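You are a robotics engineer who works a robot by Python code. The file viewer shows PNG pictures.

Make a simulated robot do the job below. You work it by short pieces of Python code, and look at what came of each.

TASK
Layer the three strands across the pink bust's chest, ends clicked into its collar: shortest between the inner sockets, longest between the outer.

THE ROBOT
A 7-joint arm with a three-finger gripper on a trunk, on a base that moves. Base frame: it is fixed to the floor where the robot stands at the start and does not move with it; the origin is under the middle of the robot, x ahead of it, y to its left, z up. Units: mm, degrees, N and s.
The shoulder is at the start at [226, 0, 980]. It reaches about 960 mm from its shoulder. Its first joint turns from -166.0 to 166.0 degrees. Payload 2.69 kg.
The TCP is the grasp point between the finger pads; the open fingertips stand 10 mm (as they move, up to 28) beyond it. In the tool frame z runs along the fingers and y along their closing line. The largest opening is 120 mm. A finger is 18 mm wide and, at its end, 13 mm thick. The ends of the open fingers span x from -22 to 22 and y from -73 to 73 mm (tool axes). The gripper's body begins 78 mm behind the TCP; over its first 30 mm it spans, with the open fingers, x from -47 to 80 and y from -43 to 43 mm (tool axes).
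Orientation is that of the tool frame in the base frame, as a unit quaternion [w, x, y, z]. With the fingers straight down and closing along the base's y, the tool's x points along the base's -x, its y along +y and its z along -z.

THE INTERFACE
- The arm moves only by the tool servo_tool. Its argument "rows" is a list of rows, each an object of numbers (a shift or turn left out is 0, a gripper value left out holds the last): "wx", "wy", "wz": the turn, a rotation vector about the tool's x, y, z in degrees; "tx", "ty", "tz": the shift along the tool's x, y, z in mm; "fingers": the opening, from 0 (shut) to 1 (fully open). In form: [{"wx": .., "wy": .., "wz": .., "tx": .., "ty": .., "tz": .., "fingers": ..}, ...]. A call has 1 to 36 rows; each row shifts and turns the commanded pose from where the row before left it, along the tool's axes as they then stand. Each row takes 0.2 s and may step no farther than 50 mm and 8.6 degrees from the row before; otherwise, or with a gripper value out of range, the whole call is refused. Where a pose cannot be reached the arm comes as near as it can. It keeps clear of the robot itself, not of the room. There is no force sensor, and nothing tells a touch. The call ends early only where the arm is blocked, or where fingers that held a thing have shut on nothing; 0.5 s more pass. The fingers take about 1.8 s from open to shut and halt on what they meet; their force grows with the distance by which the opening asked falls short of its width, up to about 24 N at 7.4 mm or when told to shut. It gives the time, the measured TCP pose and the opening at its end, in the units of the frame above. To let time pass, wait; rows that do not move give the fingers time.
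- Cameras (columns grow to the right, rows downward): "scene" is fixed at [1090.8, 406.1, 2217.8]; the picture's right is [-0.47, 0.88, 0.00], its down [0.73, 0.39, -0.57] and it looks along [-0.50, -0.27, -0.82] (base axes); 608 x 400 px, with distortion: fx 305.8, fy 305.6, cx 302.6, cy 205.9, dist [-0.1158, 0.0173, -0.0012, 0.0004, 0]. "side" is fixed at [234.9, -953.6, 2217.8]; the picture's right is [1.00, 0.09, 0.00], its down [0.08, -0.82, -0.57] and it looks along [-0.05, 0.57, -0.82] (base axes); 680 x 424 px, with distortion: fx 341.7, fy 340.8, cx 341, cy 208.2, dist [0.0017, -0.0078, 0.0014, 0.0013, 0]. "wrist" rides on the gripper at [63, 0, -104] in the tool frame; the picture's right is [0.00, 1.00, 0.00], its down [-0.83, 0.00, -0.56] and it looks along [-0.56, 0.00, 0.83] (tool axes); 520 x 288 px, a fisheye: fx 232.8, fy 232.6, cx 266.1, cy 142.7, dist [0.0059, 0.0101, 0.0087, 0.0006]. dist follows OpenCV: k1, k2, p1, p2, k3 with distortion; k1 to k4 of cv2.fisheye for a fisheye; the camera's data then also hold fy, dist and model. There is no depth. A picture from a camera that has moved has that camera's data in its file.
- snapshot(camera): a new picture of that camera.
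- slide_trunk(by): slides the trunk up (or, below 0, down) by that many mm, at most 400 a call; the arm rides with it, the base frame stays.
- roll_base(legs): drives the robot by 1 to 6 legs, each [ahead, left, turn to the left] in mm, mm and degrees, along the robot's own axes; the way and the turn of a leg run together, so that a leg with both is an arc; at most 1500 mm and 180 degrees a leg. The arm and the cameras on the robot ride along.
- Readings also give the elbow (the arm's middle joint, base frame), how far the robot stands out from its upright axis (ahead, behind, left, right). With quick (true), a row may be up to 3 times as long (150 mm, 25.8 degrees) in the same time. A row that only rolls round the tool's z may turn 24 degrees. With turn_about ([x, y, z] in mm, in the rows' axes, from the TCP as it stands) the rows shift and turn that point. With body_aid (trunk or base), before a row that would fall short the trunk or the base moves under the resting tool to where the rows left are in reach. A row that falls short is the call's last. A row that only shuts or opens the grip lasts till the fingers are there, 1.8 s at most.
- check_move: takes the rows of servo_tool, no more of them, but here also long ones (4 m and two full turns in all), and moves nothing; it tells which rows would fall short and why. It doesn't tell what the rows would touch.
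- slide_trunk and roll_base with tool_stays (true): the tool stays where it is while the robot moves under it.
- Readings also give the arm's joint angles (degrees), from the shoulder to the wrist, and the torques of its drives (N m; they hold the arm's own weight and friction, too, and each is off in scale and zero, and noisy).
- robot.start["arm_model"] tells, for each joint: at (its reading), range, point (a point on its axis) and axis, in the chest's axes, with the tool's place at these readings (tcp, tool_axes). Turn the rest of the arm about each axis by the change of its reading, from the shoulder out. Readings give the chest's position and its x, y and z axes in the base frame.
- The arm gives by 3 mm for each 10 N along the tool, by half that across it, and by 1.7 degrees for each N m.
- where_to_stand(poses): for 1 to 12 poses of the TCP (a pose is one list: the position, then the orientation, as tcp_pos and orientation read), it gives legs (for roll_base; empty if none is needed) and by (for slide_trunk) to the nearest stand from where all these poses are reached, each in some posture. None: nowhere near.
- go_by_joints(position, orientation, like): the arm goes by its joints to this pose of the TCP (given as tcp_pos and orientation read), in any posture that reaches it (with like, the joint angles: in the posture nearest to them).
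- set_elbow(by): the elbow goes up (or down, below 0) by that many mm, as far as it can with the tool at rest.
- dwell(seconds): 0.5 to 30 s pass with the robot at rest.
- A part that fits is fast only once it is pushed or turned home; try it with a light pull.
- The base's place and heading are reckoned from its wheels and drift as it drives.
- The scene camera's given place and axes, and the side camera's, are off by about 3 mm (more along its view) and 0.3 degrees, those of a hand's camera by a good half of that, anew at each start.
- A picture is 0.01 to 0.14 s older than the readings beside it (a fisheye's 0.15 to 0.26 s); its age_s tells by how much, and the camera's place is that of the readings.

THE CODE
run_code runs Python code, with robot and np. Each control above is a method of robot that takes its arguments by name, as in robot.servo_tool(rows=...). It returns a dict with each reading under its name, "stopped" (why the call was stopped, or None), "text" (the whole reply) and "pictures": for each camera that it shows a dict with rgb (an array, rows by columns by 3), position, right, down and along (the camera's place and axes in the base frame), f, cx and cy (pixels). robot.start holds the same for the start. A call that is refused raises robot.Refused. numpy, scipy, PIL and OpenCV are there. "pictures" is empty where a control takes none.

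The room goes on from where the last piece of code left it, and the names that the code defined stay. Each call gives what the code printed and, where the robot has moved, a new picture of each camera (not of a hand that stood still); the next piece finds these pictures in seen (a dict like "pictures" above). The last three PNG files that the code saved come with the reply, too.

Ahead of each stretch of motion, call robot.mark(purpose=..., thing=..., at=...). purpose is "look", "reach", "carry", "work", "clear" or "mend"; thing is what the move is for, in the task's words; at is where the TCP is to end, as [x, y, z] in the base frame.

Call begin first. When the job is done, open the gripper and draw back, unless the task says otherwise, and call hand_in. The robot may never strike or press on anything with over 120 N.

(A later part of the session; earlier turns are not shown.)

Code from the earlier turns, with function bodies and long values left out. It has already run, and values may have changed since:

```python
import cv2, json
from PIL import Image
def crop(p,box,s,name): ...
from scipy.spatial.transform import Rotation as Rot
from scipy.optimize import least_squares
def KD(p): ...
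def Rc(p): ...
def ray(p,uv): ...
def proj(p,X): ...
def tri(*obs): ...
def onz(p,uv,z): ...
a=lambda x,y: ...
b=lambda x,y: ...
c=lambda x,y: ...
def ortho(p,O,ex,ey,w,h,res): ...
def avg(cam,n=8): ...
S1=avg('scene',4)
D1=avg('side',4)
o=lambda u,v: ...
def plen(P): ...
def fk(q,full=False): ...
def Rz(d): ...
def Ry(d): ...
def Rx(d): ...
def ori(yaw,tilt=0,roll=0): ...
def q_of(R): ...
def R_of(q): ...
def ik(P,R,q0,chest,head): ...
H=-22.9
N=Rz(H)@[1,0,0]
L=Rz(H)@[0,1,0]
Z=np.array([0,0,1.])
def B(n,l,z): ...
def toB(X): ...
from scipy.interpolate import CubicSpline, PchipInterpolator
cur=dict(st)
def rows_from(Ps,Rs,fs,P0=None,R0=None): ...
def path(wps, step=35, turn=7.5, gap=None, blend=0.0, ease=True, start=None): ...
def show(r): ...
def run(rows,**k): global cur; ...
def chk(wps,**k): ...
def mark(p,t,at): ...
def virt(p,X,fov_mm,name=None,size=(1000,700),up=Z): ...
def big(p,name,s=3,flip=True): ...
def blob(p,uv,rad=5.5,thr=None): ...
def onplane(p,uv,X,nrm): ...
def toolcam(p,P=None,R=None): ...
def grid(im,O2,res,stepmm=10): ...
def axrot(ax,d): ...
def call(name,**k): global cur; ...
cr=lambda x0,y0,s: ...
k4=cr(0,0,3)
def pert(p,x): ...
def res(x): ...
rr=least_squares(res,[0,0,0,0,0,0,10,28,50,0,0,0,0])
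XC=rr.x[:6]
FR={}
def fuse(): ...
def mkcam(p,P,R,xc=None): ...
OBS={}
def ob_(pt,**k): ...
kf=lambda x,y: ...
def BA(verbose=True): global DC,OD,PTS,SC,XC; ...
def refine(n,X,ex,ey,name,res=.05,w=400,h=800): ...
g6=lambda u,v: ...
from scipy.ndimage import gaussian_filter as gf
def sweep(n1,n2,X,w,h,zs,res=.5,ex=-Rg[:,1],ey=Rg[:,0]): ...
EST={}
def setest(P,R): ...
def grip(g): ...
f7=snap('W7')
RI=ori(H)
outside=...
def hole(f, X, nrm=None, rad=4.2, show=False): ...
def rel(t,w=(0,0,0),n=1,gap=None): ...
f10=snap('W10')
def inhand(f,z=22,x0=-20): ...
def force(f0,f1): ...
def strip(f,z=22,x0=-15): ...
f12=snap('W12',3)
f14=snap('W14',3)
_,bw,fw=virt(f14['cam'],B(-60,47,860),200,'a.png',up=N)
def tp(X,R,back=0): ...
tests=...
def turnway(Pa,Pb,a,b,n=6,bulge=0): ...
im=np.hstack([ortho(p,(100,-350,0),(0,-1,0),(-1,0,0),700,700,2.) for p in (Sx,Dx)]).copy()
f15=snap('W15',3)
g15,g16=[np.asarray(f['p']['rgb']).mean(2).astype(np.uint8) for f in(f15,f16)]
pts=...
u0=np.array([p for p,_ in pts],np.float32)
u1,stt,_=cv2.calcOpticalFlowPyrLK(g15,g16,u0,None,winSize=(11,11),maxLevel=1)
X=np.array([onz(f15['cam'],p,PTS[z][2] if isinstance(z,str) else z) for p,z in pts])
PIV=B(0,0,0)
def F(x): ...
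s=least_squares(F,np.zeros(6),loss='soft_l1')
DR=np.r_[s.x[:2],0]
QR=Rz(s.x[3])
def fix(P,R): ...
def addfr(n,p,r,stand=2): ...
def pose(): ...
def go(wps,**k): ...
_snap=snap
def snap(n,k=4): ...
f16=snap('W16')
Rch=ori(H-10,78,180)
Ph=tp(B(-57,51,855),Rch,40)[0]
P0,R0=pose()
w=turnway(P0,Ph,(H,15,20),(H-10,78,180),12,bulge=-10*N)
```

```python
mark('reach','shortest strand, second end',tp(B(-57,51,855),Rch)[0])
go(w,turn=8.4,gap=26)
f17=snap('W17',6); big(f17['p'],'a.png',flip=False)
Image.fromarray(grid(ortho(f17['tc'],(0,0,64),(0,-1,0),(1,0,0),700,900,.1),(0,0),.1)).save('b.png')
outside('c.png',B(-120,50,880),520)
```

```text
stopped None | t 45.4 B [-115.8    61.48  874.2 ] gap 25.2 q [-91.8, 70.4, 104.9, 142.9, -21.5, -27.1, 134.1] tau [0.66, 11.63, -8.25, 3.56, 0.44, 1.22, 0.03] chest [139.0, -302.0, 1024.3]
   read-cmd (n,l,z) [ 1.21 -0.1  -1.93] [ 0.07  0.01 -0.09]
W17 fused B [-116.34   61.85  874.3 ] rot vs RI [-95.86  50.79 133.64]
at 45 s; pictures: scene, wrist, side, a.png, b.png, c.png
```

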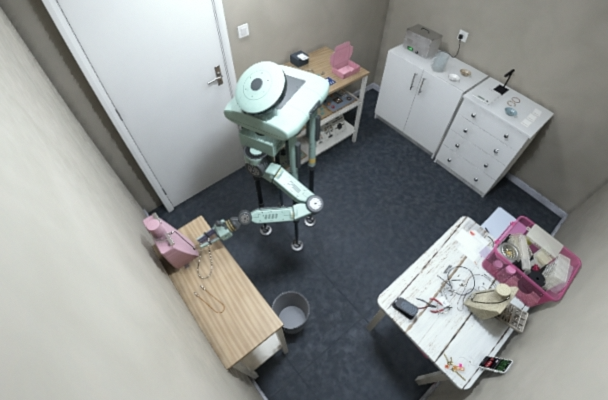

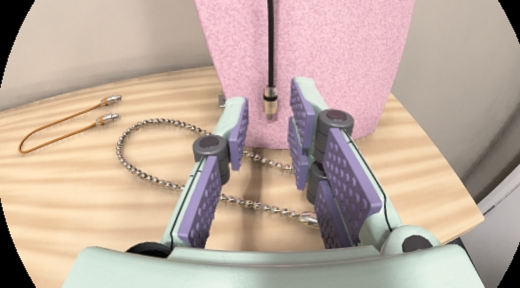

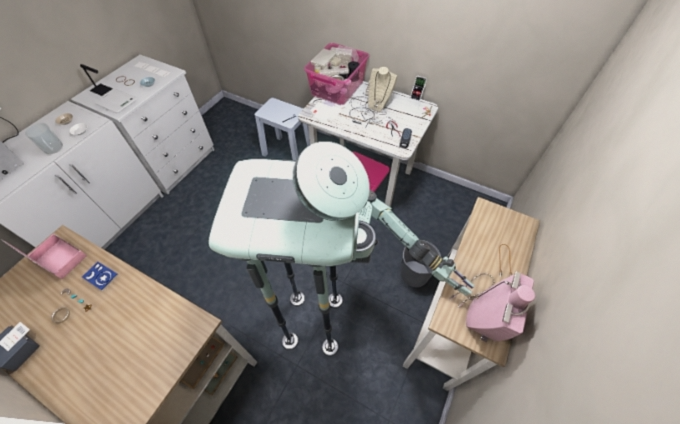

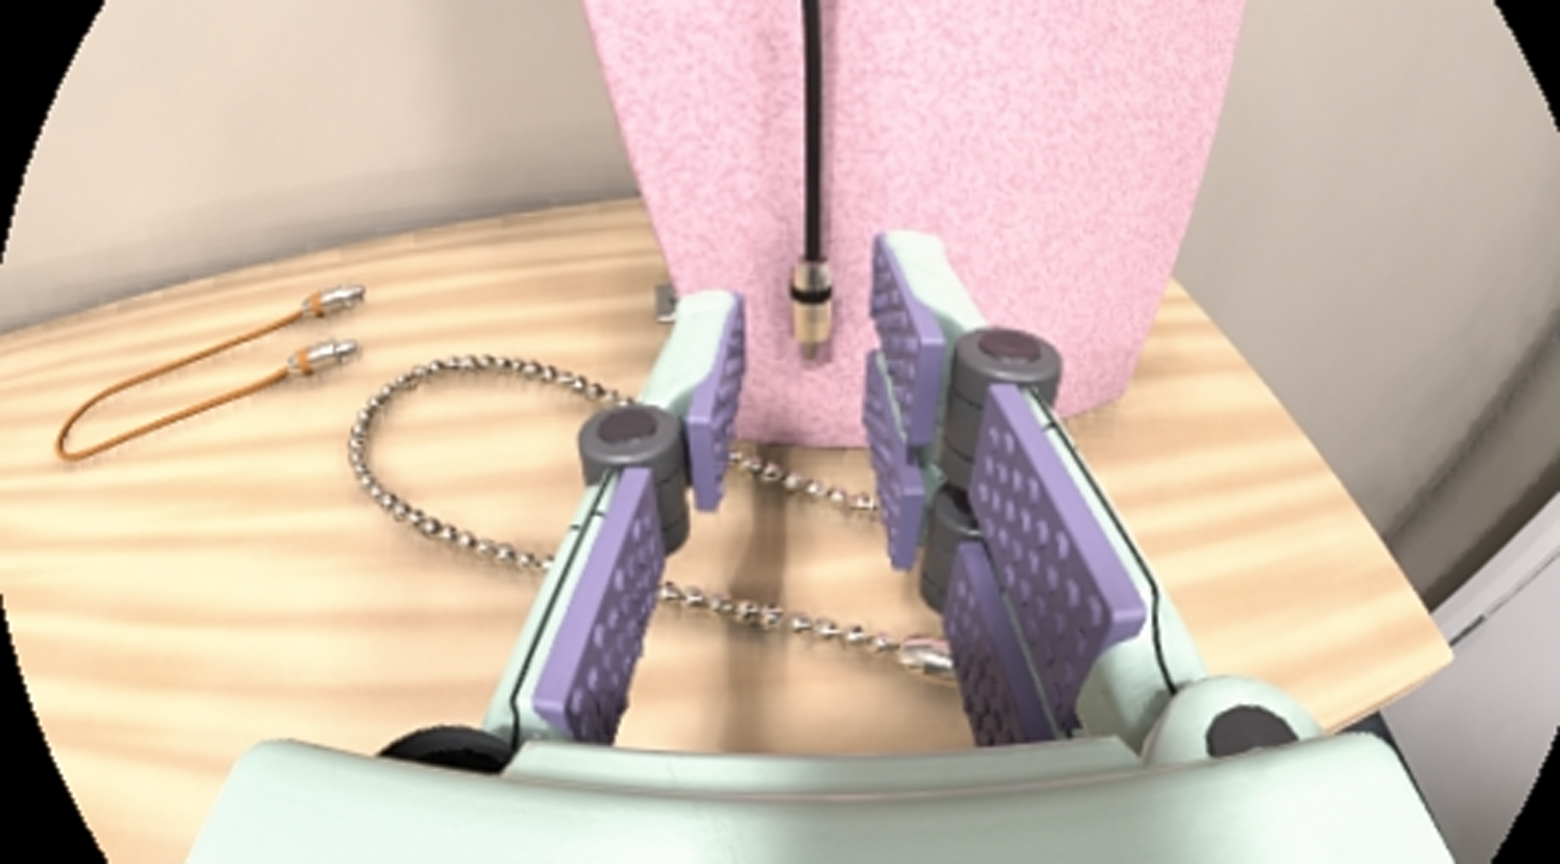

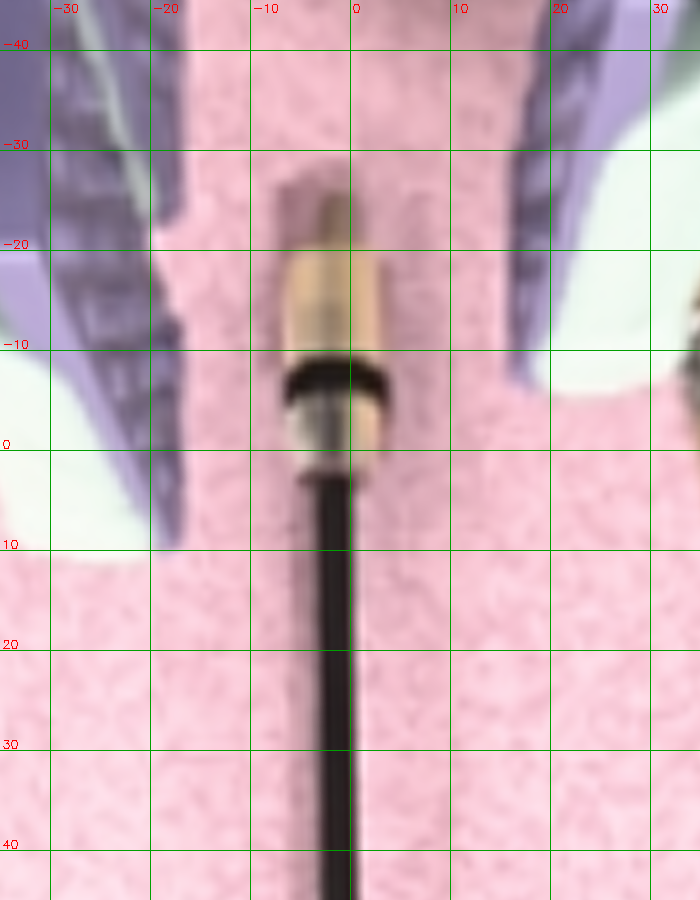

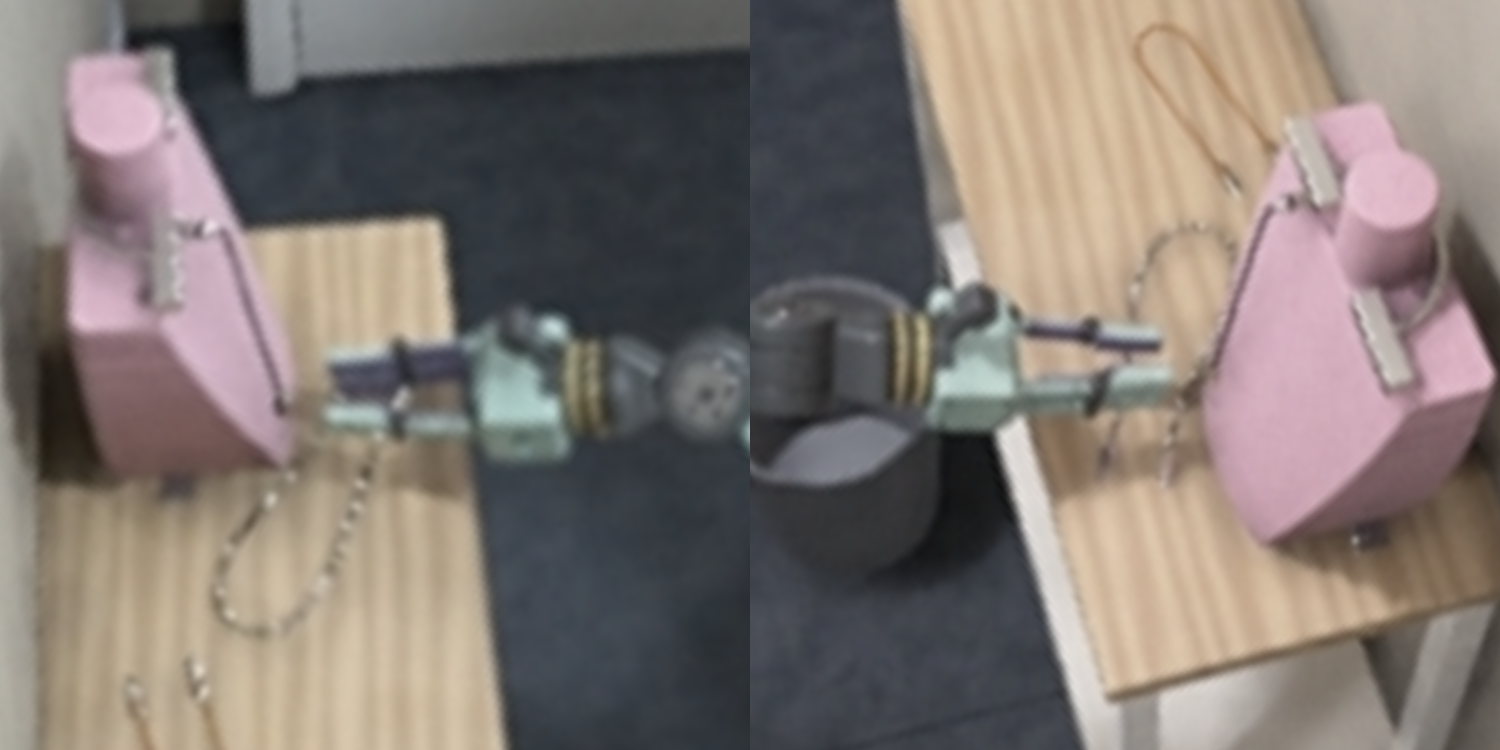

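```python
uvr=proj(f17['tc'],[-5.6,1.3,64])
X,e=tri((f17['cam'],uvr),(f14['cam'],bw(483,347)),(f15['cam'],kf(744,688))); xt=f17['Rf'].T@(X-f17['Pf']); print(toB(X),e,'in tool',xt)
rel((xt[0]+8.2,xt[1]+.3,xt[2]-22-11),n=3)
f18=snap('W18',6)
Image.fromarray(grid(ortho(f18['tc'],(0,0,33),(0,-1,0),(1,0,0),700,900,.1),(0,0),.1)).save('b.png')
def patchz(fa,fb,x,y,zs,half=9):
    best=[]
    for z in zs:
        O=fb['Pf']+fb['Rf']@[x,y,z]
        A=ortho(fa['cam'],O,fb['Rf'][:,1],fb['Rf'][:,0],int(half*8)+12,int(half*8),.25).astype(np.float32)[...,1];Bb=ortho(fb['cam'],O,fb['Rf'][:,1],fb['Rf'][:,0],int(half*8),int(half*8),.25).astype(np.float32)[...,1]
        m=cv2.matchTemplate(A-gf(A,8),Bb-gf(Bb,8),cv2.TM_CCOEFF_NORMED); best.append((float(m.max()),float(z),int(m.argmax())-6))
    return np.round(max(best),2)
for x,y in[(30,14),(30,-13),(45,14),(45,-13),(30,32),(45,32),(10,42),(-10,48),(20,-13),(58,14),(58,-13)]: print((x,y),patchz(f17,f18,x,y,np.arange(30,55,.25)))
print((-42,0),patchz(f17,f18,-42,0,np.arange(30,55,.25),7))
```

```text
[-59.75  50.26 857.36] [array([0.4, 0.7]), array([-0.1, -0.4]), array([0.5, 0.6])] in tool [-4.48  1.51 60.02]
stopped None | t 46.5 B [-88.84  56.87 875.3 ] gap 25.2 q [-86.3, 68.6, 102.8, 139.9, -20.5, -29.6, 133.1] tau [0.37, 11.88, -8.46, 3.38, 0.46, 1.24, 0.01] chest [138.9, -302.0, 1024.3]
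W18 fused B [-89.48  56.82 874.06] rot vs RI [-95.58  50.9  133.76]
(30, 14) [ 0.43 54.75 -6.  ]
(30, -13) [ 0.47 54.75  4.  ]
(45, 14) [ 0.45 54.75  3.  ]
(45, -13) [ 0.43 54.75  4.  ]
(30, 32) [ 0.15 54.75  2.  ]
(45, 32) [ 0.1  37.25 -6.  ]
(10, 42) [ 0.05 54.75  4.  ]
(-10, 48) [ 0.02 39.   -4.  ]
(20, -13) [ 0.52 54.75  4.  ]
(58, 14) [ 0.06 54.75  3.  ]
(58, -13) [-0.01 54.75  6.  ]
(-42, 0) [ 0.27 45.25  2.  ]
at 46 s; pictures: scene, wrist, side, b.png
```

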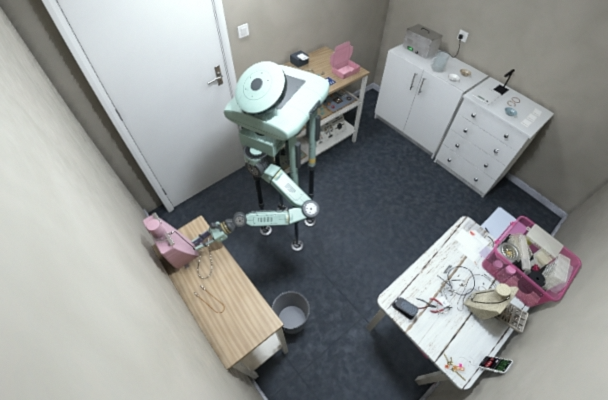

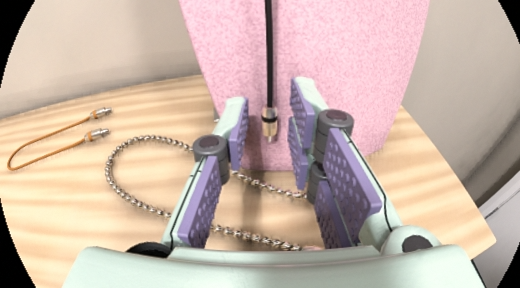

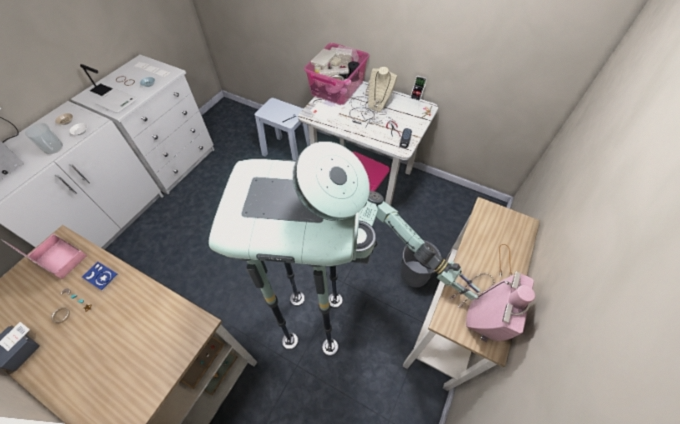

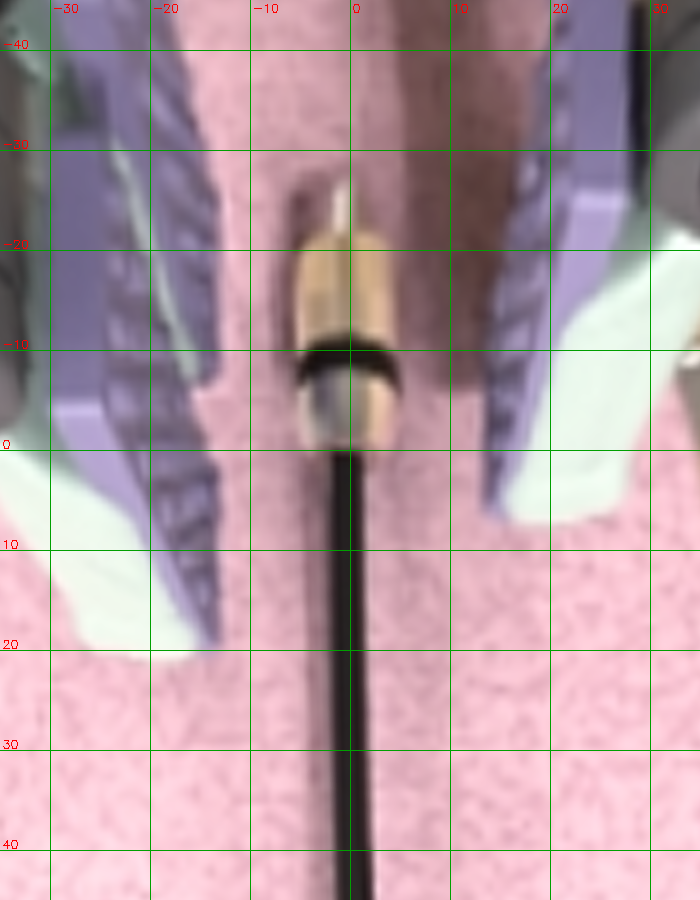

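```python
print('foot',[toB(onz(f17['cam'],k4(*u),799)) for u in[(745,444),(800,446),(860,446),(1065,420),(1125,400)]])
def match(fa,fb,O,ex,ey,half=8,res=.25,srch=3):
    n=int(2*half/res);s=int(srch/res)
    A=ortho(fa['cam'],O,ex,ey,n+2*s,n+2*s,res).astype(np.float32)[...,1];Bb=ortho(fb['cam'],O,ex,ey,n,n,res).astype(np.float32)[...,1]
    m=cv2.matchTemplate(A-gf(A,8),Bb-gf(Bb,8),cv2.TM_CCOEFF_NORMED); i,j=np.unravel_index(m.argmax(),m.shape)
    if not(0<i<2*s and 0<j<2*s): return None
    di=(m[i-1,j]-m[i+1,j])/2/(m[i-1,j]+m[i+1,j]-2*m[i,j]);dj=(m[i,j-1]-m[i,j+1])/2/(m[i,j-1]+m[i,j+1]-2*m[i,j])
    return m.max(),proj(fa['cam'],O+ex*(j+dj-s)*res+ey*(i+di-s)*res),proj(fb['cam'],O),((j+dj-s)*res,(i+di-s)*res)
M=[]
Pf,Rf=f18['Pf'],f18['Rf']
for x in range(-50,60,10):
    for y in range(-20,110,10):
        if abs(y)<10 and x>-38: continue
        m=match(f17,f18,Pf+Rf@[x,y,40+max(0,y)**2/350],Rf[:,1],Rf[:,0],6)
        if m and m[0]>.6: M.append(m[1:3]); 
MT=[]
for u in[(97,112),(97,135),(12,163),(108,170),(125,143),(155,139),(125,207),(150,217),(255,181),(280,191),(245,234),(275,243),(493,243)]:
    m=match(f17,f18,onz(f18['cam'],u,803),L,N,9,.4,3.2)
    if m and m[0]>.6: MT.append(m[1:3])
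M=np.array(M);MT=np.array(MT);print(len(M),len(MT))
def surf(x,l,z): u=(z-857)/100;v=(l-3)/100; return x[0]+x[1]*u+x[2]*u*u+x[3]*v*v
def hit(cam,uv,x):
    d=ray(cam,uv);t=np.full(len(d),150.)
    for i in range(12):
        b_=toB(cam['position']+d*t[:,None]); t=t+(surf(x,b_[:,1],b_[:,2])-b_[:,0])/(d@N+.15)
    return cam['position']+d*t[:,None]
ft=np.array([toB(onz(f17['cam'],k4(*u),799)) for u in[(745,444),(800,446),(860,446),(1065,420),(1125,400)]])
def F(x):
    c17=pert(f17['cam'],x[4:10])
    return np.r_[((proj(c17,hit(f18['cam'],M[:,1],x))-M[:,0])/.08).ravel(),((proj(c17,onz(f18['cam'],MT[:,1],803))-MT[:,0])/.3).ravel(),x[4:7]/.7,x[7:10]/.18,(surf(x,ft[:,1],ft[:,2])-ft[:,0])/3]
s=least_squares(F,[-60,20,0,25,0,0,0,0,0,0],loss='soft_l1'); CH=s.x[:4]; print(s.x,np.median(np.abs(s.fun)),np.sqrt(np.diag(np.linalg.inv(s.jac.T@s.jac)))[:4])
print([round(surf(CH,50,z),1) for z in(799,820,840,857,875,890,910)])
ims=[ortho(f['cam'],B(-58,50.3,865),N,-Z,300,900,.12) for f in(f14,f15,f16,f17)]+[ortho(Sx,B(-58,50.3,865),N,-Z,300,900,.12)]
ims=[virt(f['cam'],B(-59,50.3,857),45,size=(380,600),up=N+Z)[0] for f in(f14,f15,f17,f18)]
Image.fromarray(np.hstack(ims)).save('a.png')
```

```text
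foot [array([-54.24,  68.91, 799.  ]), array([-57.91,  52.29, 799.  ]), array([-61.05,  34.01, 799.  ]), array([-61.59, -37.81, 799.  ]), array([-56.07, -66.06, 799.  ])]
72 11
[-47.93  26.69   1.94  14.63   0.93   0.63   0.94  -0.44   0.23   0.18] 0.3276416415305524 [1.03 0.99 1.55 0.97]
[np.float64(-59.5), np.float64(-54.3), np.float64(-49.2), np.float64(-44.7), np.float64(-39.8), np.float64(-35.7), np.float64(-30.0)]
at 46 s; pictures: a.png
```

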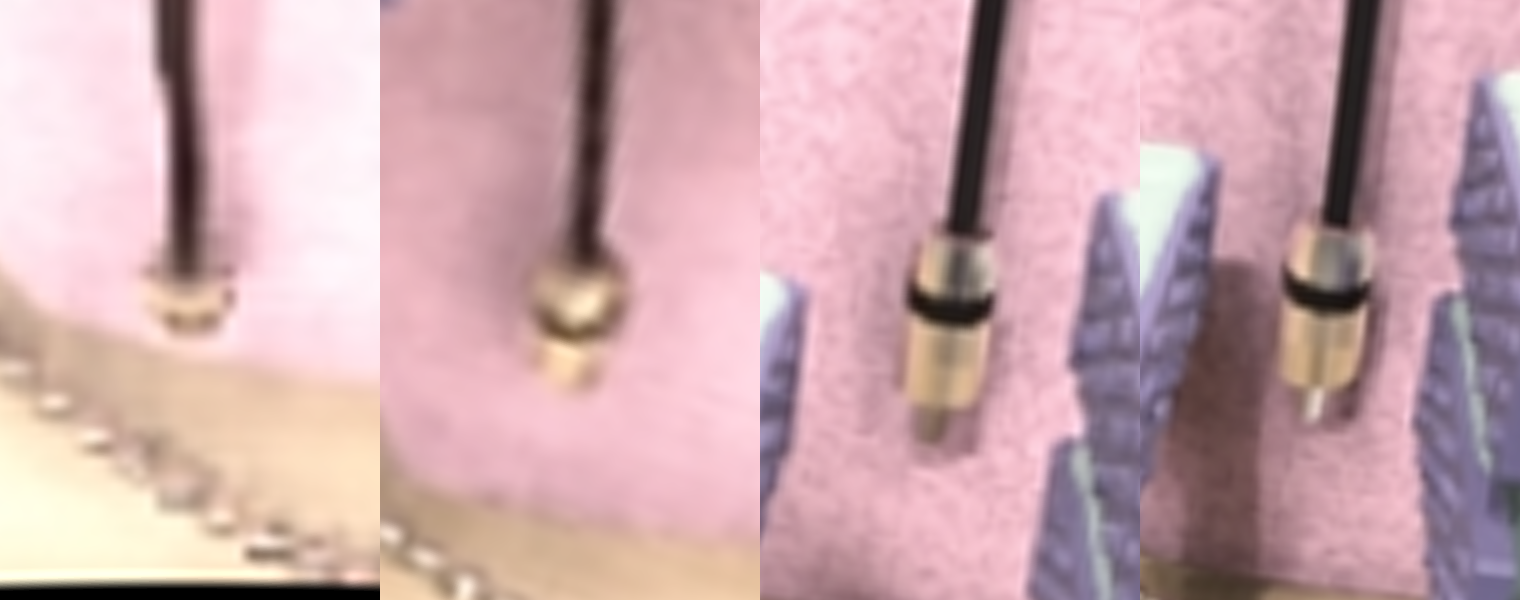

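```python
def strip2(f,z,x0,y0=0):
    im=ortho(f['tc'],(x0,y0,z),(0,-1,0),(1,0,0),340,900,.05); return grid(im,(10,x0),.05,5)
p2=robot.snapshot(camera='wrist'); print(p2.get('time_s'))
fx=dict(tc=mkcam(p2['pictures']['wrist'],np.zeros(3),np.eye(3)))
Image.fromarray(np.hstack([strip2(FR['W6'],54,-12,1),strip2(f7,24,-14,-1),strip2(f17,60,-10,1.5),strip2(f18,33,-13),strip2(fx,33,-13)])).save('a.png')
```

```text
None
at 46 s; pictures: a.png
```

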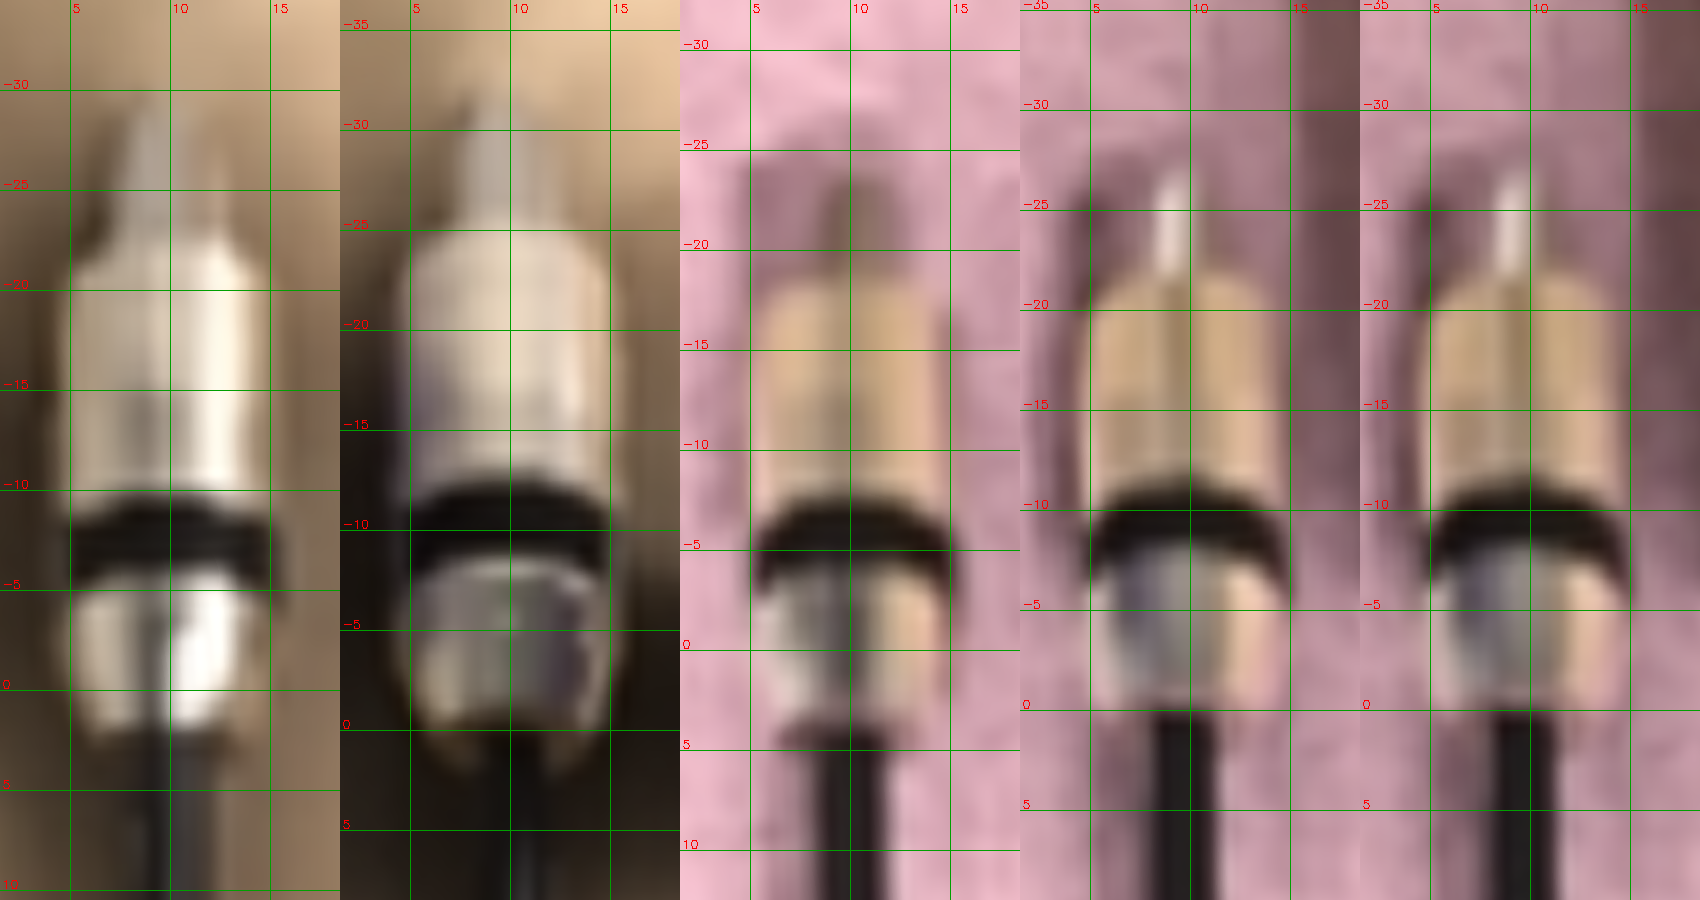

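```python
def sheet(items,name,fov=50,sz=250,up=None):
    rows=[];global BK; BK={}
    for i,(X,frs) in enumerate(items):
        r_=[]
        for j,n_ in enumerate(frs):
            im,bk,_=virt(FR[n_]['cam'],X,fov,size=(sz,sz),up=N+Z*1.5); im=im.copy(); cv2.drawMarker(im,(sz//2,sz//2),(0,255,0),0,9,1); cv2.putText(im,n_,(3,14),0,.5,(255,0,0)); r_.append(im); BK[i,j]=bk
        rows.append(np.hstack(r_))
    Image.fromarray(np.vstack(rows)).save(name)
    return lambda u,v:BK[int(v//sz),int(u//sz)](u%sz,v%sz)
frs=['W3','W9','W14','W15','W17','W18']
pk=sheet([(B(12,243,804.5),frs),(B(54,254,804.5),frs),(B(-57,70,799),frs),(B(-186,-142,799),['W4','W5','W6','W15','W17','W18'])],'a.png')
```

```text
at 46 s; pictures: a.png
```

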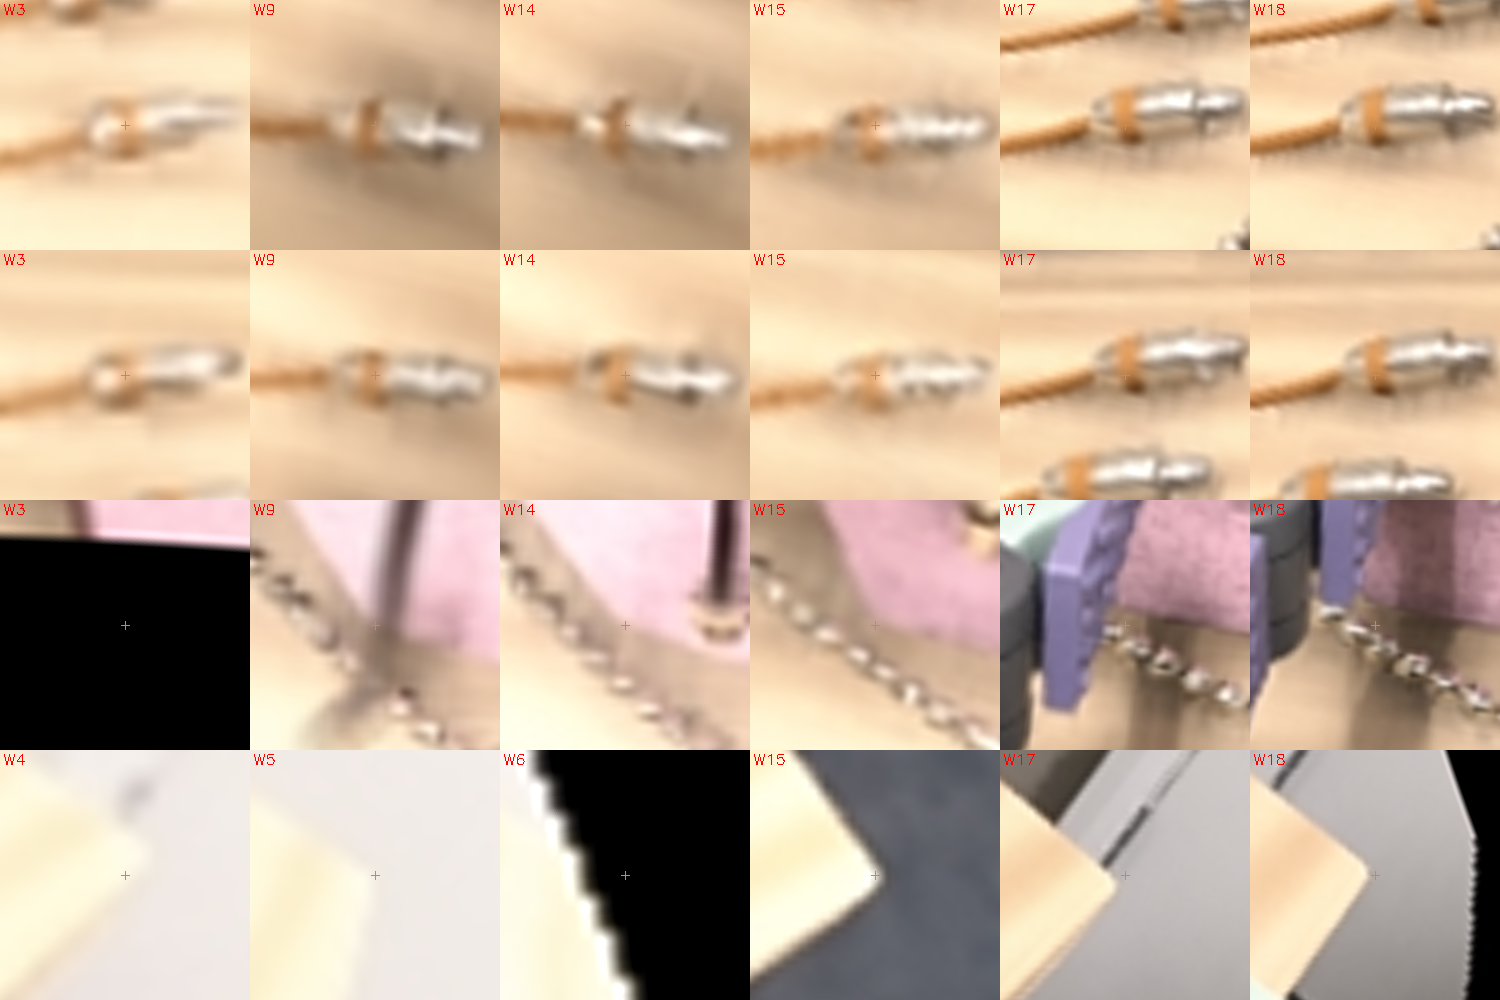

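```python
for nm,pp in dict(m1=[(126,129),(369,124),(617,125),(871,133),(1126,114),(1374,117)],m2=[(127,379),(372,379),(618,377),(873,381),(1131,363),(1381,366)]).items():
    ob_(nm,**{n_:pk(*u) for n_,u in zip(frs,pp)})
ob_('c1',W4=pk(151,853),W5=pk(376,875),W15=pk(886,881),W17=pk(1118,883),W18=pk(1371,872))
ob_('fl',W14=pk(628,625),W15=pk(878,623),W5=kf(1290,258))
ob_('fr',W15=kf(948,664),W17=k4(1125,400))
ob_('p',W14=bw(483,346),W15=kf(744,688),W17=proj(f17['tc'],[-6.0+3.3,1.5,60]),W18=proj(f18['tc'],[-9.8+3.7,.2,33]))
for s_ in('R1','R2'):
    for n_ in('W15','W16'): ob_(s_,**{n_:hole(FR[n_],PTS[s_])})
ob_('m1',W16=OBS['m1']['W15']+[1.2,-.1]);ob_('c1',W16=OBS['c1']['W15']+[1.36,-.33])
for i in range(0,len(M),7): ob_('Rt%d'%i,W17=M[i,0],W18=M[i,1])
def BA(verbose=True):
    global XC,PTS,OD,SC,DC,O2
    fuse(); pts=list(OBS); names=[n for n in FR if any(n in o for o in OBS.values())]; FX=dict(S=S1,D=D1)
    def cams(x):
        C={};Q=Rz(x[15]);o_=np.array([125,-93,0]);Q2=Rz(x[30])
        for i,n in enumerate(names):
            f=FR[n];d=x[31+6*i:37+6*i];P=f['Pf']+d[:3];R=cv2.Rodrigues(np.radians(d[3:]))[0]@f['Rf']
            if f['stand']==0: P=Q@(P-o_)+o_+[x[13],x[14],0];R=Q@R
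            if f['stand']==2: P=Q2@(P-PIV)+PIV+[x[28],x[29],0];R=Q2@R
            f['Pb'],f['Rb']=P,R;C[n]=mkcam(f['p'],P,R,x[:6])
        for i,n in enumerate('SD'):
            q=pert(FX[n],x[16+6*i:22+6*i]);q['position']=Q@(q['position']-o_)+o_+[x[13],x[14],0]
            for k in('right','down','along'): q[k]=Q@q[k]
            C[n]=q
        return C
    n0=31+6*len(names); x0=np.zeros(n0+3*len(pts)); x0[:13]=rr.x; C=cams(x0)
    for j,p in enumerate(pts): x0[n0+3*j:n0+3*j+3]=tri(*[(C[n],uv) for n,uv in OBS[p].items()])[0]
    byc={n:[j for j,p in enumerate(pts) if n in OBS[p]] for n in C}; cache={}
    def F(x):
        C=cams(x);X=x[n0:].reshape(-1,3);k=x[:13].tobytes()
        if k not in cache: cache[k]=res(x[:13])
        r=[cache[k],x[13:15]/5,[x[15]/.7],x[16:28]/np.tile([3,3,5,.3,.3,.3],2),x[28:31]/[3,3,.4],x[31:n0]/np.tile([.45,.45,.45,.11,.11,.11],len(names))]
        for n,js in byc.items():
            if js: r.append(((proj(C[n],X[js])-[OBS[pts[j]][n] for j in js])/np.array([.25 if pts[j][0] in 'LR' else .35 if pts[j][0] in 'mp' else .8 for j in js])[:,None]).ravel())
        g=lambda k:X[pts.index(k)]
        u=(g('L3')-g('R3'));u=u/np.linalg.norm(u)
        for k in('L1','L2','R1','R2'): r.append(np.cross(g(k)-g('L3'),u)/.05)
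        r.append([(g('L3')[2]-g('R3')[2])/.3,((g('L3')-g('L1'))-(g('R1')-g('R3')))@u/.05,(g('L3')+g('L1')-2*g('L2'))@u/.05])
        r.append([(g('m1')[2]-g('m2')[2])/.2]+[(g('m1')[2]-5.4-g(k)[2])/s_ for k,s_ in(('c1',1.5),('c3',2),('fl',.5),('fr',.5))])
        return np.concatenate(r)
    s=least_squares(F,x0,max_nfev=8); x=s.x; XC=x[:6]; C=cams(x); PTS={p:x[n0+3*j:n0+3*j+3] for j,p in enumerate(pts)}; OD=x[13:16];O2=x[28:31]
    sd=np.sqrt(np.diag(np.linalg.inv(s.jac.T@s.jac)))
    for n in names: FR[n]['cam']=C[n]
    SC,DC=C['S'],C['D']
    if verbose:
        print('chi2',2*s.cost,len(s.fun)-len(x),'mount',x[:13],'odo',OD,O2)
        for i,n in enumerate(names): print(n,x[31+6*i:37+6*i])
        for j,p in enumerate(pts): print(p,toB(PTS[p]),'sd',sd[n0+3*j:n0+3*j+3],{n:np.round(proj(C[n],PTS[p])-uv,1).tolist() for n,uv in OBS[p].items()} if p[0] not in 'LR' else '')
BA()
print('plug in tool',f18['Rb'].T@(PTS['p']-f18['Pb']))
```

```text
hole dia 5.34 [   0.56  -41.82 1057.4 ]
hole dia 5.15 [   0.56  -41.32 1056.73]
hole dia 6.47 [   0.57  -68.12 1057.47]
hole dia 5.18 [   0.57  -65.29 1056.83]
chi2 205.03709876201845 174 mount [ 0.   -2.63  2.58 -0.18 -0.22 -0.51  9.19 27.11 45.35  2.08  0.12 -0.03 -0.29] odo [-0.53  7.58 -0.6 ] [-1.73  1.32  0.06]
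W2 [-0.15  0.65 -0.27 -0.08  0.06  0.1 ]
W3 [-0.   -0.24  0.44 -0.18 -0.05  0.02]
W4 [ 0.09 -0.36  0.12  0.12 -0.19 -0.15]
W5 [ 0.03  0.28  0.    0.05 -0.01  0.  ]
W6 [-0.05  0.22 -0.13 -0.01  0.02 -0.05]
W7 [-0.22  0.07 -0.1   0.    0.   -0.  ]
W9 [ 0.07 -0.81  1.06 -0.05  0.02 -0.  ]
W10 [-0.25 -0.11  0.14 -0.    0.   -0.07]
W11 [-0.17 -0.01  0.07 -0.01  0.01 -0.03]
W14 [-0.22  0.14 -0.14 -0.    0.07 -0.03]
W15 [ 0.85  0.13 -0.98  0.11 -0.07  0.04]
W16 [ 0.42 -0.09  0.07 -0.03 -0.12 -0.08]
W17 [ 0.06  0.25  0.43 -0.17  0.13  0.11]
W18 [-0.52 -0.13 -0.69  0.15 -0.05 -0.02]
L3 [   0.37   95.49 1056.69] sd [0.53 0.35 0.49] 
L2 [   0.4    71.28 1056.67] sd [0.5  0.32 0.49] 
L1 [   0.42   47.07 1056.65] sd [0.46 0.33 0.49] 
R3 [   0.58  -89.99 1056.57] sd [0.39 0.7  0.51] 
R1 [   0.53  -41.56 1056.61] sd [0.39 0.54 0.5 ] 
s1 [-17.33 486.25 805.27] sd [0.59 0.87 1.59] {'W3': [-0.3, -0.7], 'W4': [-0.4, 1.9], 'W5': [-0.3, -0.4], 'W6': [0.6, -0.6]}
s2 [  9.55 520.58 808.99] sd [0.72 0.91 2.02] {'W3': [-0.5, 0.6], 'W5': [0.3, 0.1], 'W6': [0.1, 0.1], 'W7': [-0.3, -0.4]}
c3 [118.79 617.03 797.58] sd [1.57 0.69 1.43] {'W3': [0.5, -0.9], 'W4': [0.2, 2.1], 'W5': [0.7, -0.4], 'S': [0.1, 0.4], 'D': [-0.6, 0.0], 'W6': [-0.4, -0.2], 'W9': [0.0, -0.1]}
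c1 [-187.75 -140.7   799.15] sd [0.94 1.39 1.12] {'W4': [1.2, -2.0], 'W5': [-0.6, -0.0], 'S': [-0.2, 0.0], 'D': [0.8, 0.0], 'W15': [0.1, -0.6], 'W17': [0.4, -0.5], 'W18': [0.5, -0.3], 'W16': [0.4, -0.2]}
m1 [ 10.86 244.04 805.14] sd [0.47 0.52 0.52] {'W3': [0.3, 0.1], 'W4': [-0.1, -0.3], 'W5': [0.1, 0.0], 'W6': [-0.2, 0.0], 'W9': [0.1, -0.4], 'W14': [-0.0, -0.2], 'W15': [0.2, 0.1], 'W17': [0.1, 0.2], 'W18': [0.1, -0.3], 'W16': [-0.1, 0.5]}
R2 [   0.56  -66.01 1056.59] sd [0.39 0.62 0.5 ] 
m2 [ 52.99 254.1  805.15] sd [0.66 0.54 0.55] {'W3': [-0.1, 0.1], 'W9': [0.0, 0.1], 'W14': [-0.3, 0.1], 'W15': [-0.2, 0.1], 'W17': [-0.0, 0.2], 'W18': [-0.3, -0.0]}
fl [-56.55  69.76 799.83] sd [0.96 0.99 0.71] {'W14': [0.2, 0.4], 'W15': [-0.5, -0.1], 'W5': [0.2, -0.4]}
fr [-59.28 -64.25 799.87] sd [1.02 1.3  0.71] {'W15': [-0.4, 0.8], 'W17': [-0.4, 0.7]}
p [-59.58  50.7  858.13] sd [0.61 0.52 0.74] {'W14': [0.2, -0.3], 'W15': [0.1, 0.6], 'W17': [-0.2, -0.2], 'W18': [0.2, 0.3]}
Rt0 [-57.55  50.79 807.5 ] sd [2.33 1.64 3.13] 
Rt7 [-49.55 -43.59 838.18] sd [2.13 4.19 3.04] 
Rt14 [-46.54 -25.94 856.91] sd [2.38 3.86 2.6 ] 
Rt21 [-44.99  -6.05 867.01] sd [2.66 3.5  2.41] 
Rt28 [-39.3   58.07 879.51] sd [3.6  2.13 2.19] 
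Rt35 [-38.81 -47.14 876.61] sd [2.55 4.81 2.28] 
Rt42 [-38.87   2.85 887.33] sd [3.33 3.87 2.17] 
Rt49 [-33.98  67.78 900.76] sd [4.66 2.34 1.95] 
Rt56 [-34.09 -30.29 896.38] sd [3.1  4.86 1.91] 
Rt63 [-31.66  23.2  908.66] sd [5.34 4.8  2.16] 
Rt70 [-28.62 -51.5  905.57] sd [3.07 5.61 1.67] 
plug in tool [-7.87  0.44 35.56]
at 46 s; pictures: none, as the robot has not moved
```

```python
DR=DR+[O2[0],O2[1],0]; QR=Rz(O2[2])@QR
for n_,f in FR.items():
    if f['stand']==2:
        Q2=Rz(O2[2]); mv=lambda P:Q2@(P-PIV)+PIV+[O2[0],O2[1],0]
        f['P']=mv(f['P']);f['R']=Q2@f['R'];f['p']['position']=mv(f['p']['position'])
        for k in('right','down','along'): f['p'][k]=Q2@f['p'][k]
for f in FR.values(): f['tc']=mkcam(f['p'],np.zeros(3),np.eye(3))
setest(f18['Pb'],f18['Rb'])
Rch=ori(H-9,90,180); Pgr=PTS['p']-Rch@[-7.5,0,22]
w=[(Pgr,Rch)]; t=robot.check_move(rows=rows_from(*path(w,step=6,turn=5)))['text']; print(t)
if 'every row' in t:
    go(w,step=6,turn=5)
    f19=snap('W19',6)
    Image.fromarray(np.hstack([strip2(f,22,-14) for f in(f7,f10,f12,f19)])).save('a.png')
    outside('c.png',B(-120,50,860),400)
```

```text
every row is in reach
stopped None | t 47.6 B [-80.6   53.82 866.1 ] gap 25.2 q [-92.1, 52.8, 109.3, 135.7, -7.3, -19.3, 137.8] tau [0.57, 9.56, -7.51, 5.84, 0.22, 1.3, 0.02] chest [139.0, -302.0, 1024.7]
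   read-cmd (n,l,z) [ 0.71 -0.33  0.47] [-0.23  0.07  0.18]
W19 fused B [-80.99  54.25 865.99] rot vs RI [-109.4    56.88  122.69]
at 48 s; pictures: scene, wrist, side, a.png, c.png
```

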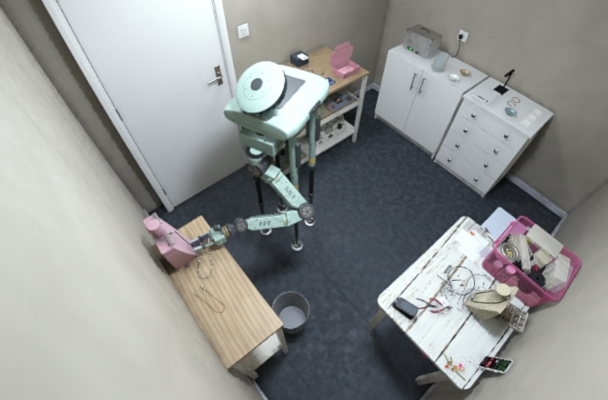

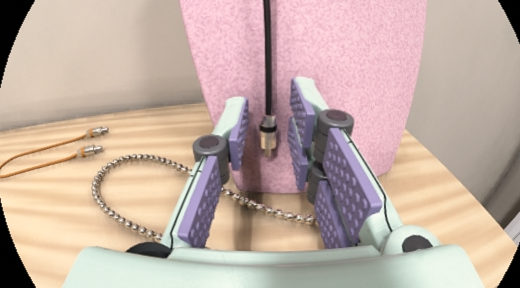

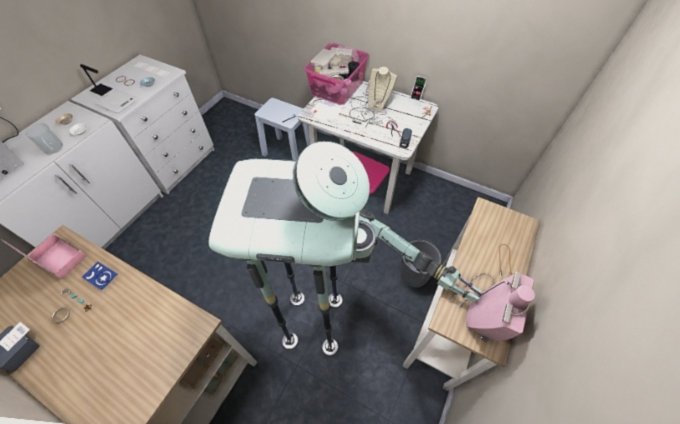

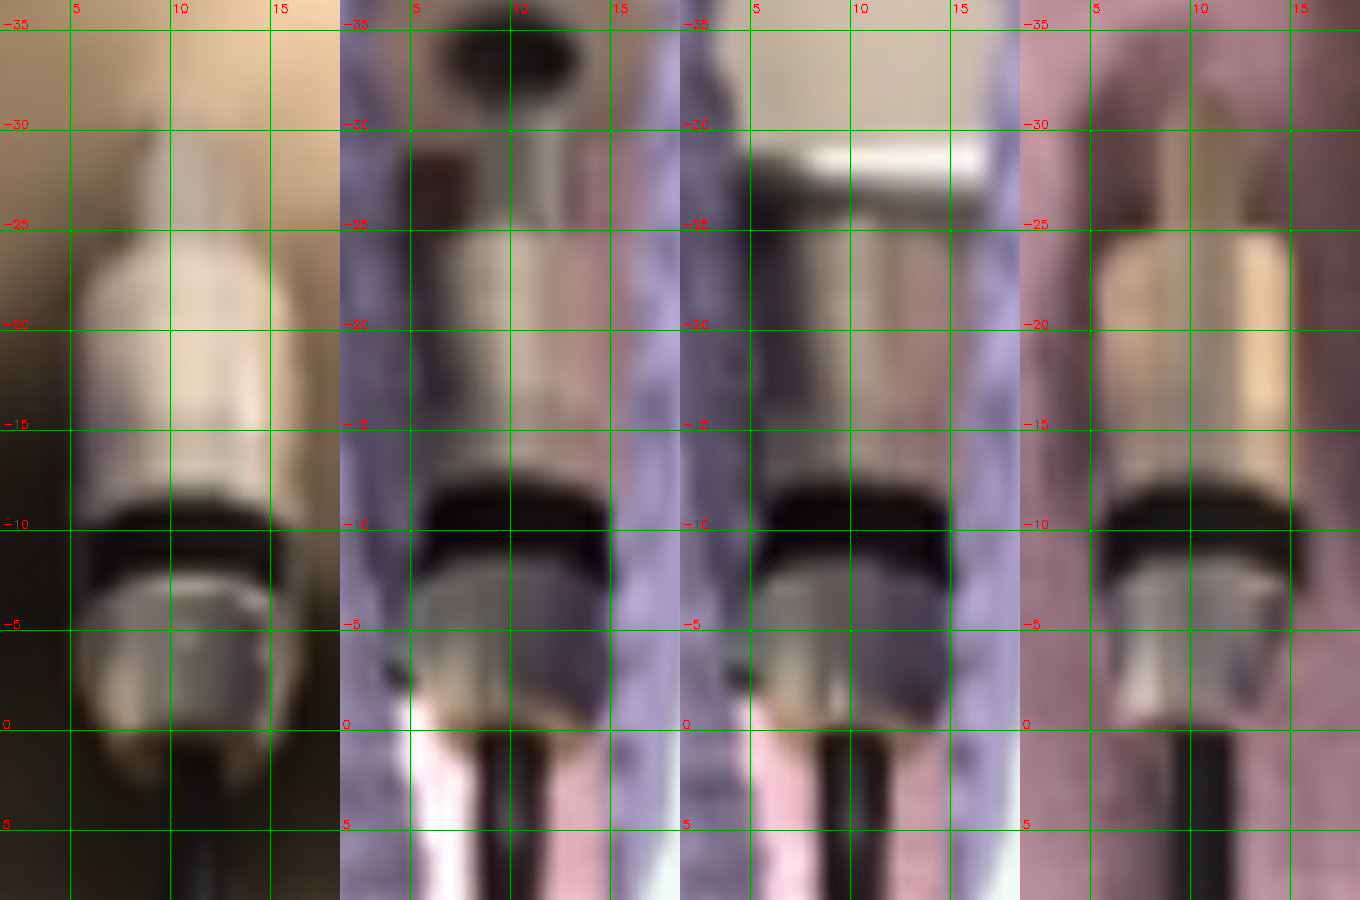

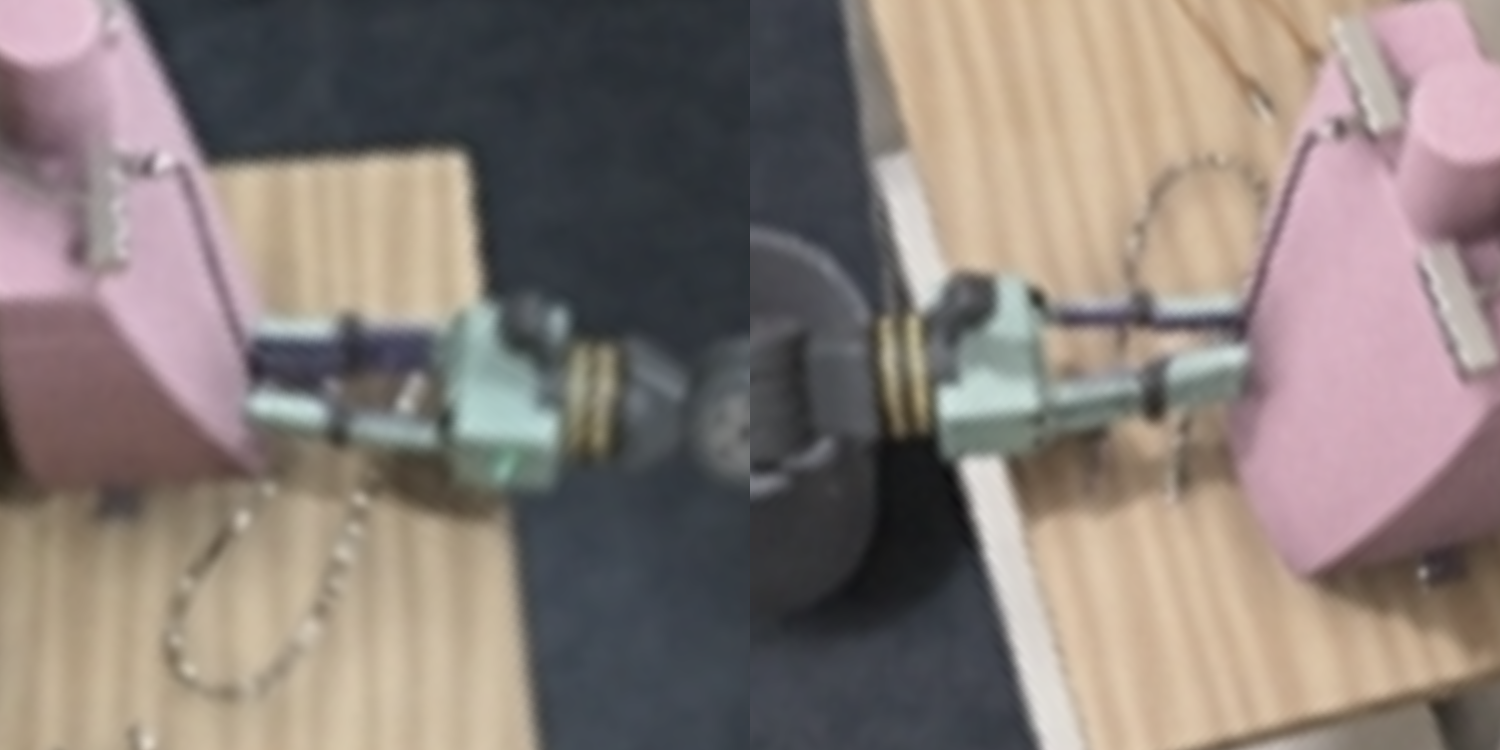

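```python
run([dict(tx=1.0,ty=-.3),dict(fingers=0)])
f20=snap('W20',6)
Image.fromarray(np.hstack([strip2(f,22,-14) for f in(f10,f12,f19,f20)])).save('a.png')
P0,R0=pose(); X0=P0+R0@[-7.5,0,22]; print(toB(X0))
# carry: the plug leaves the chest, swings to the right and up, the pin turning by the right
ks=[0,.12,.35,.65,.88,1]; Xs=np.array([toB(X0),(-80,42,875),(-100,-10,915),(-95,-52,990),(-70,-45,1048),(-42,-41.3,1056.8)])
sp=PchipInterpolator(ks,Xs); ang=PchipInterpolator([0,.08,.5,.9,1],np.array([(H-9,90,180),(H-9,84,176),(H-5,42,88),(H,0,0),(H,0,0)]))
w=[]
for s_ in np.linspace(0,1,25)[1:]:
    R=ori(*ang(s_)); w.append((B(*sp(s_))-R@[-7.5,0,22],R,20 if s_<.85 else 12))
print([round(np.linalg.norm(p+R@[2,0,22]-B(-23,47,1056))) for p,R,_ in [(P0,R0,0)]+w])
chk(w,turn=8.4)
```

```text
stopped None | t 48.5 B [-80.46  53.23 865.8 ] gap 10.6 q [-92.1, 52.8, 109.3, 135.7, -7.0, -19.2, 138.0] tau [0.23, 9.03, -7.38, 5.9, 0.3, 1.29, 0.08] chest [139.0, -302.0, 1024.6]
W20 fused B [-81.    53.91 865.86] rot vs RI [-109.68   56.46  122.17]
[-59.21  50.54 858.51]
[191, 188, 184, 180, 176, 172, 169, 167, 164, 160, 157, 153, 150, 147, 144, 140, 137, 131, 125, 119, 114, 109, 104, 98, 93]
29 rows: would fall short: row 5, 6, 7, 8, 9, 10, 11, 12, 13, 14, 15, 16, 17, 18, 19, 20, 21, 22, 23, 24, 25, 26, 27, 28, 29 (row 5: joint 4 at its end (1 is at the shoulder); short by 10.0 mm and 6.0 degrees; another posture of the arm reaches the last pose; with body_aid the robot looks for a place from which the rows are in reach)
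at 49 s; pictures: scene, wrist, side, a.png
```

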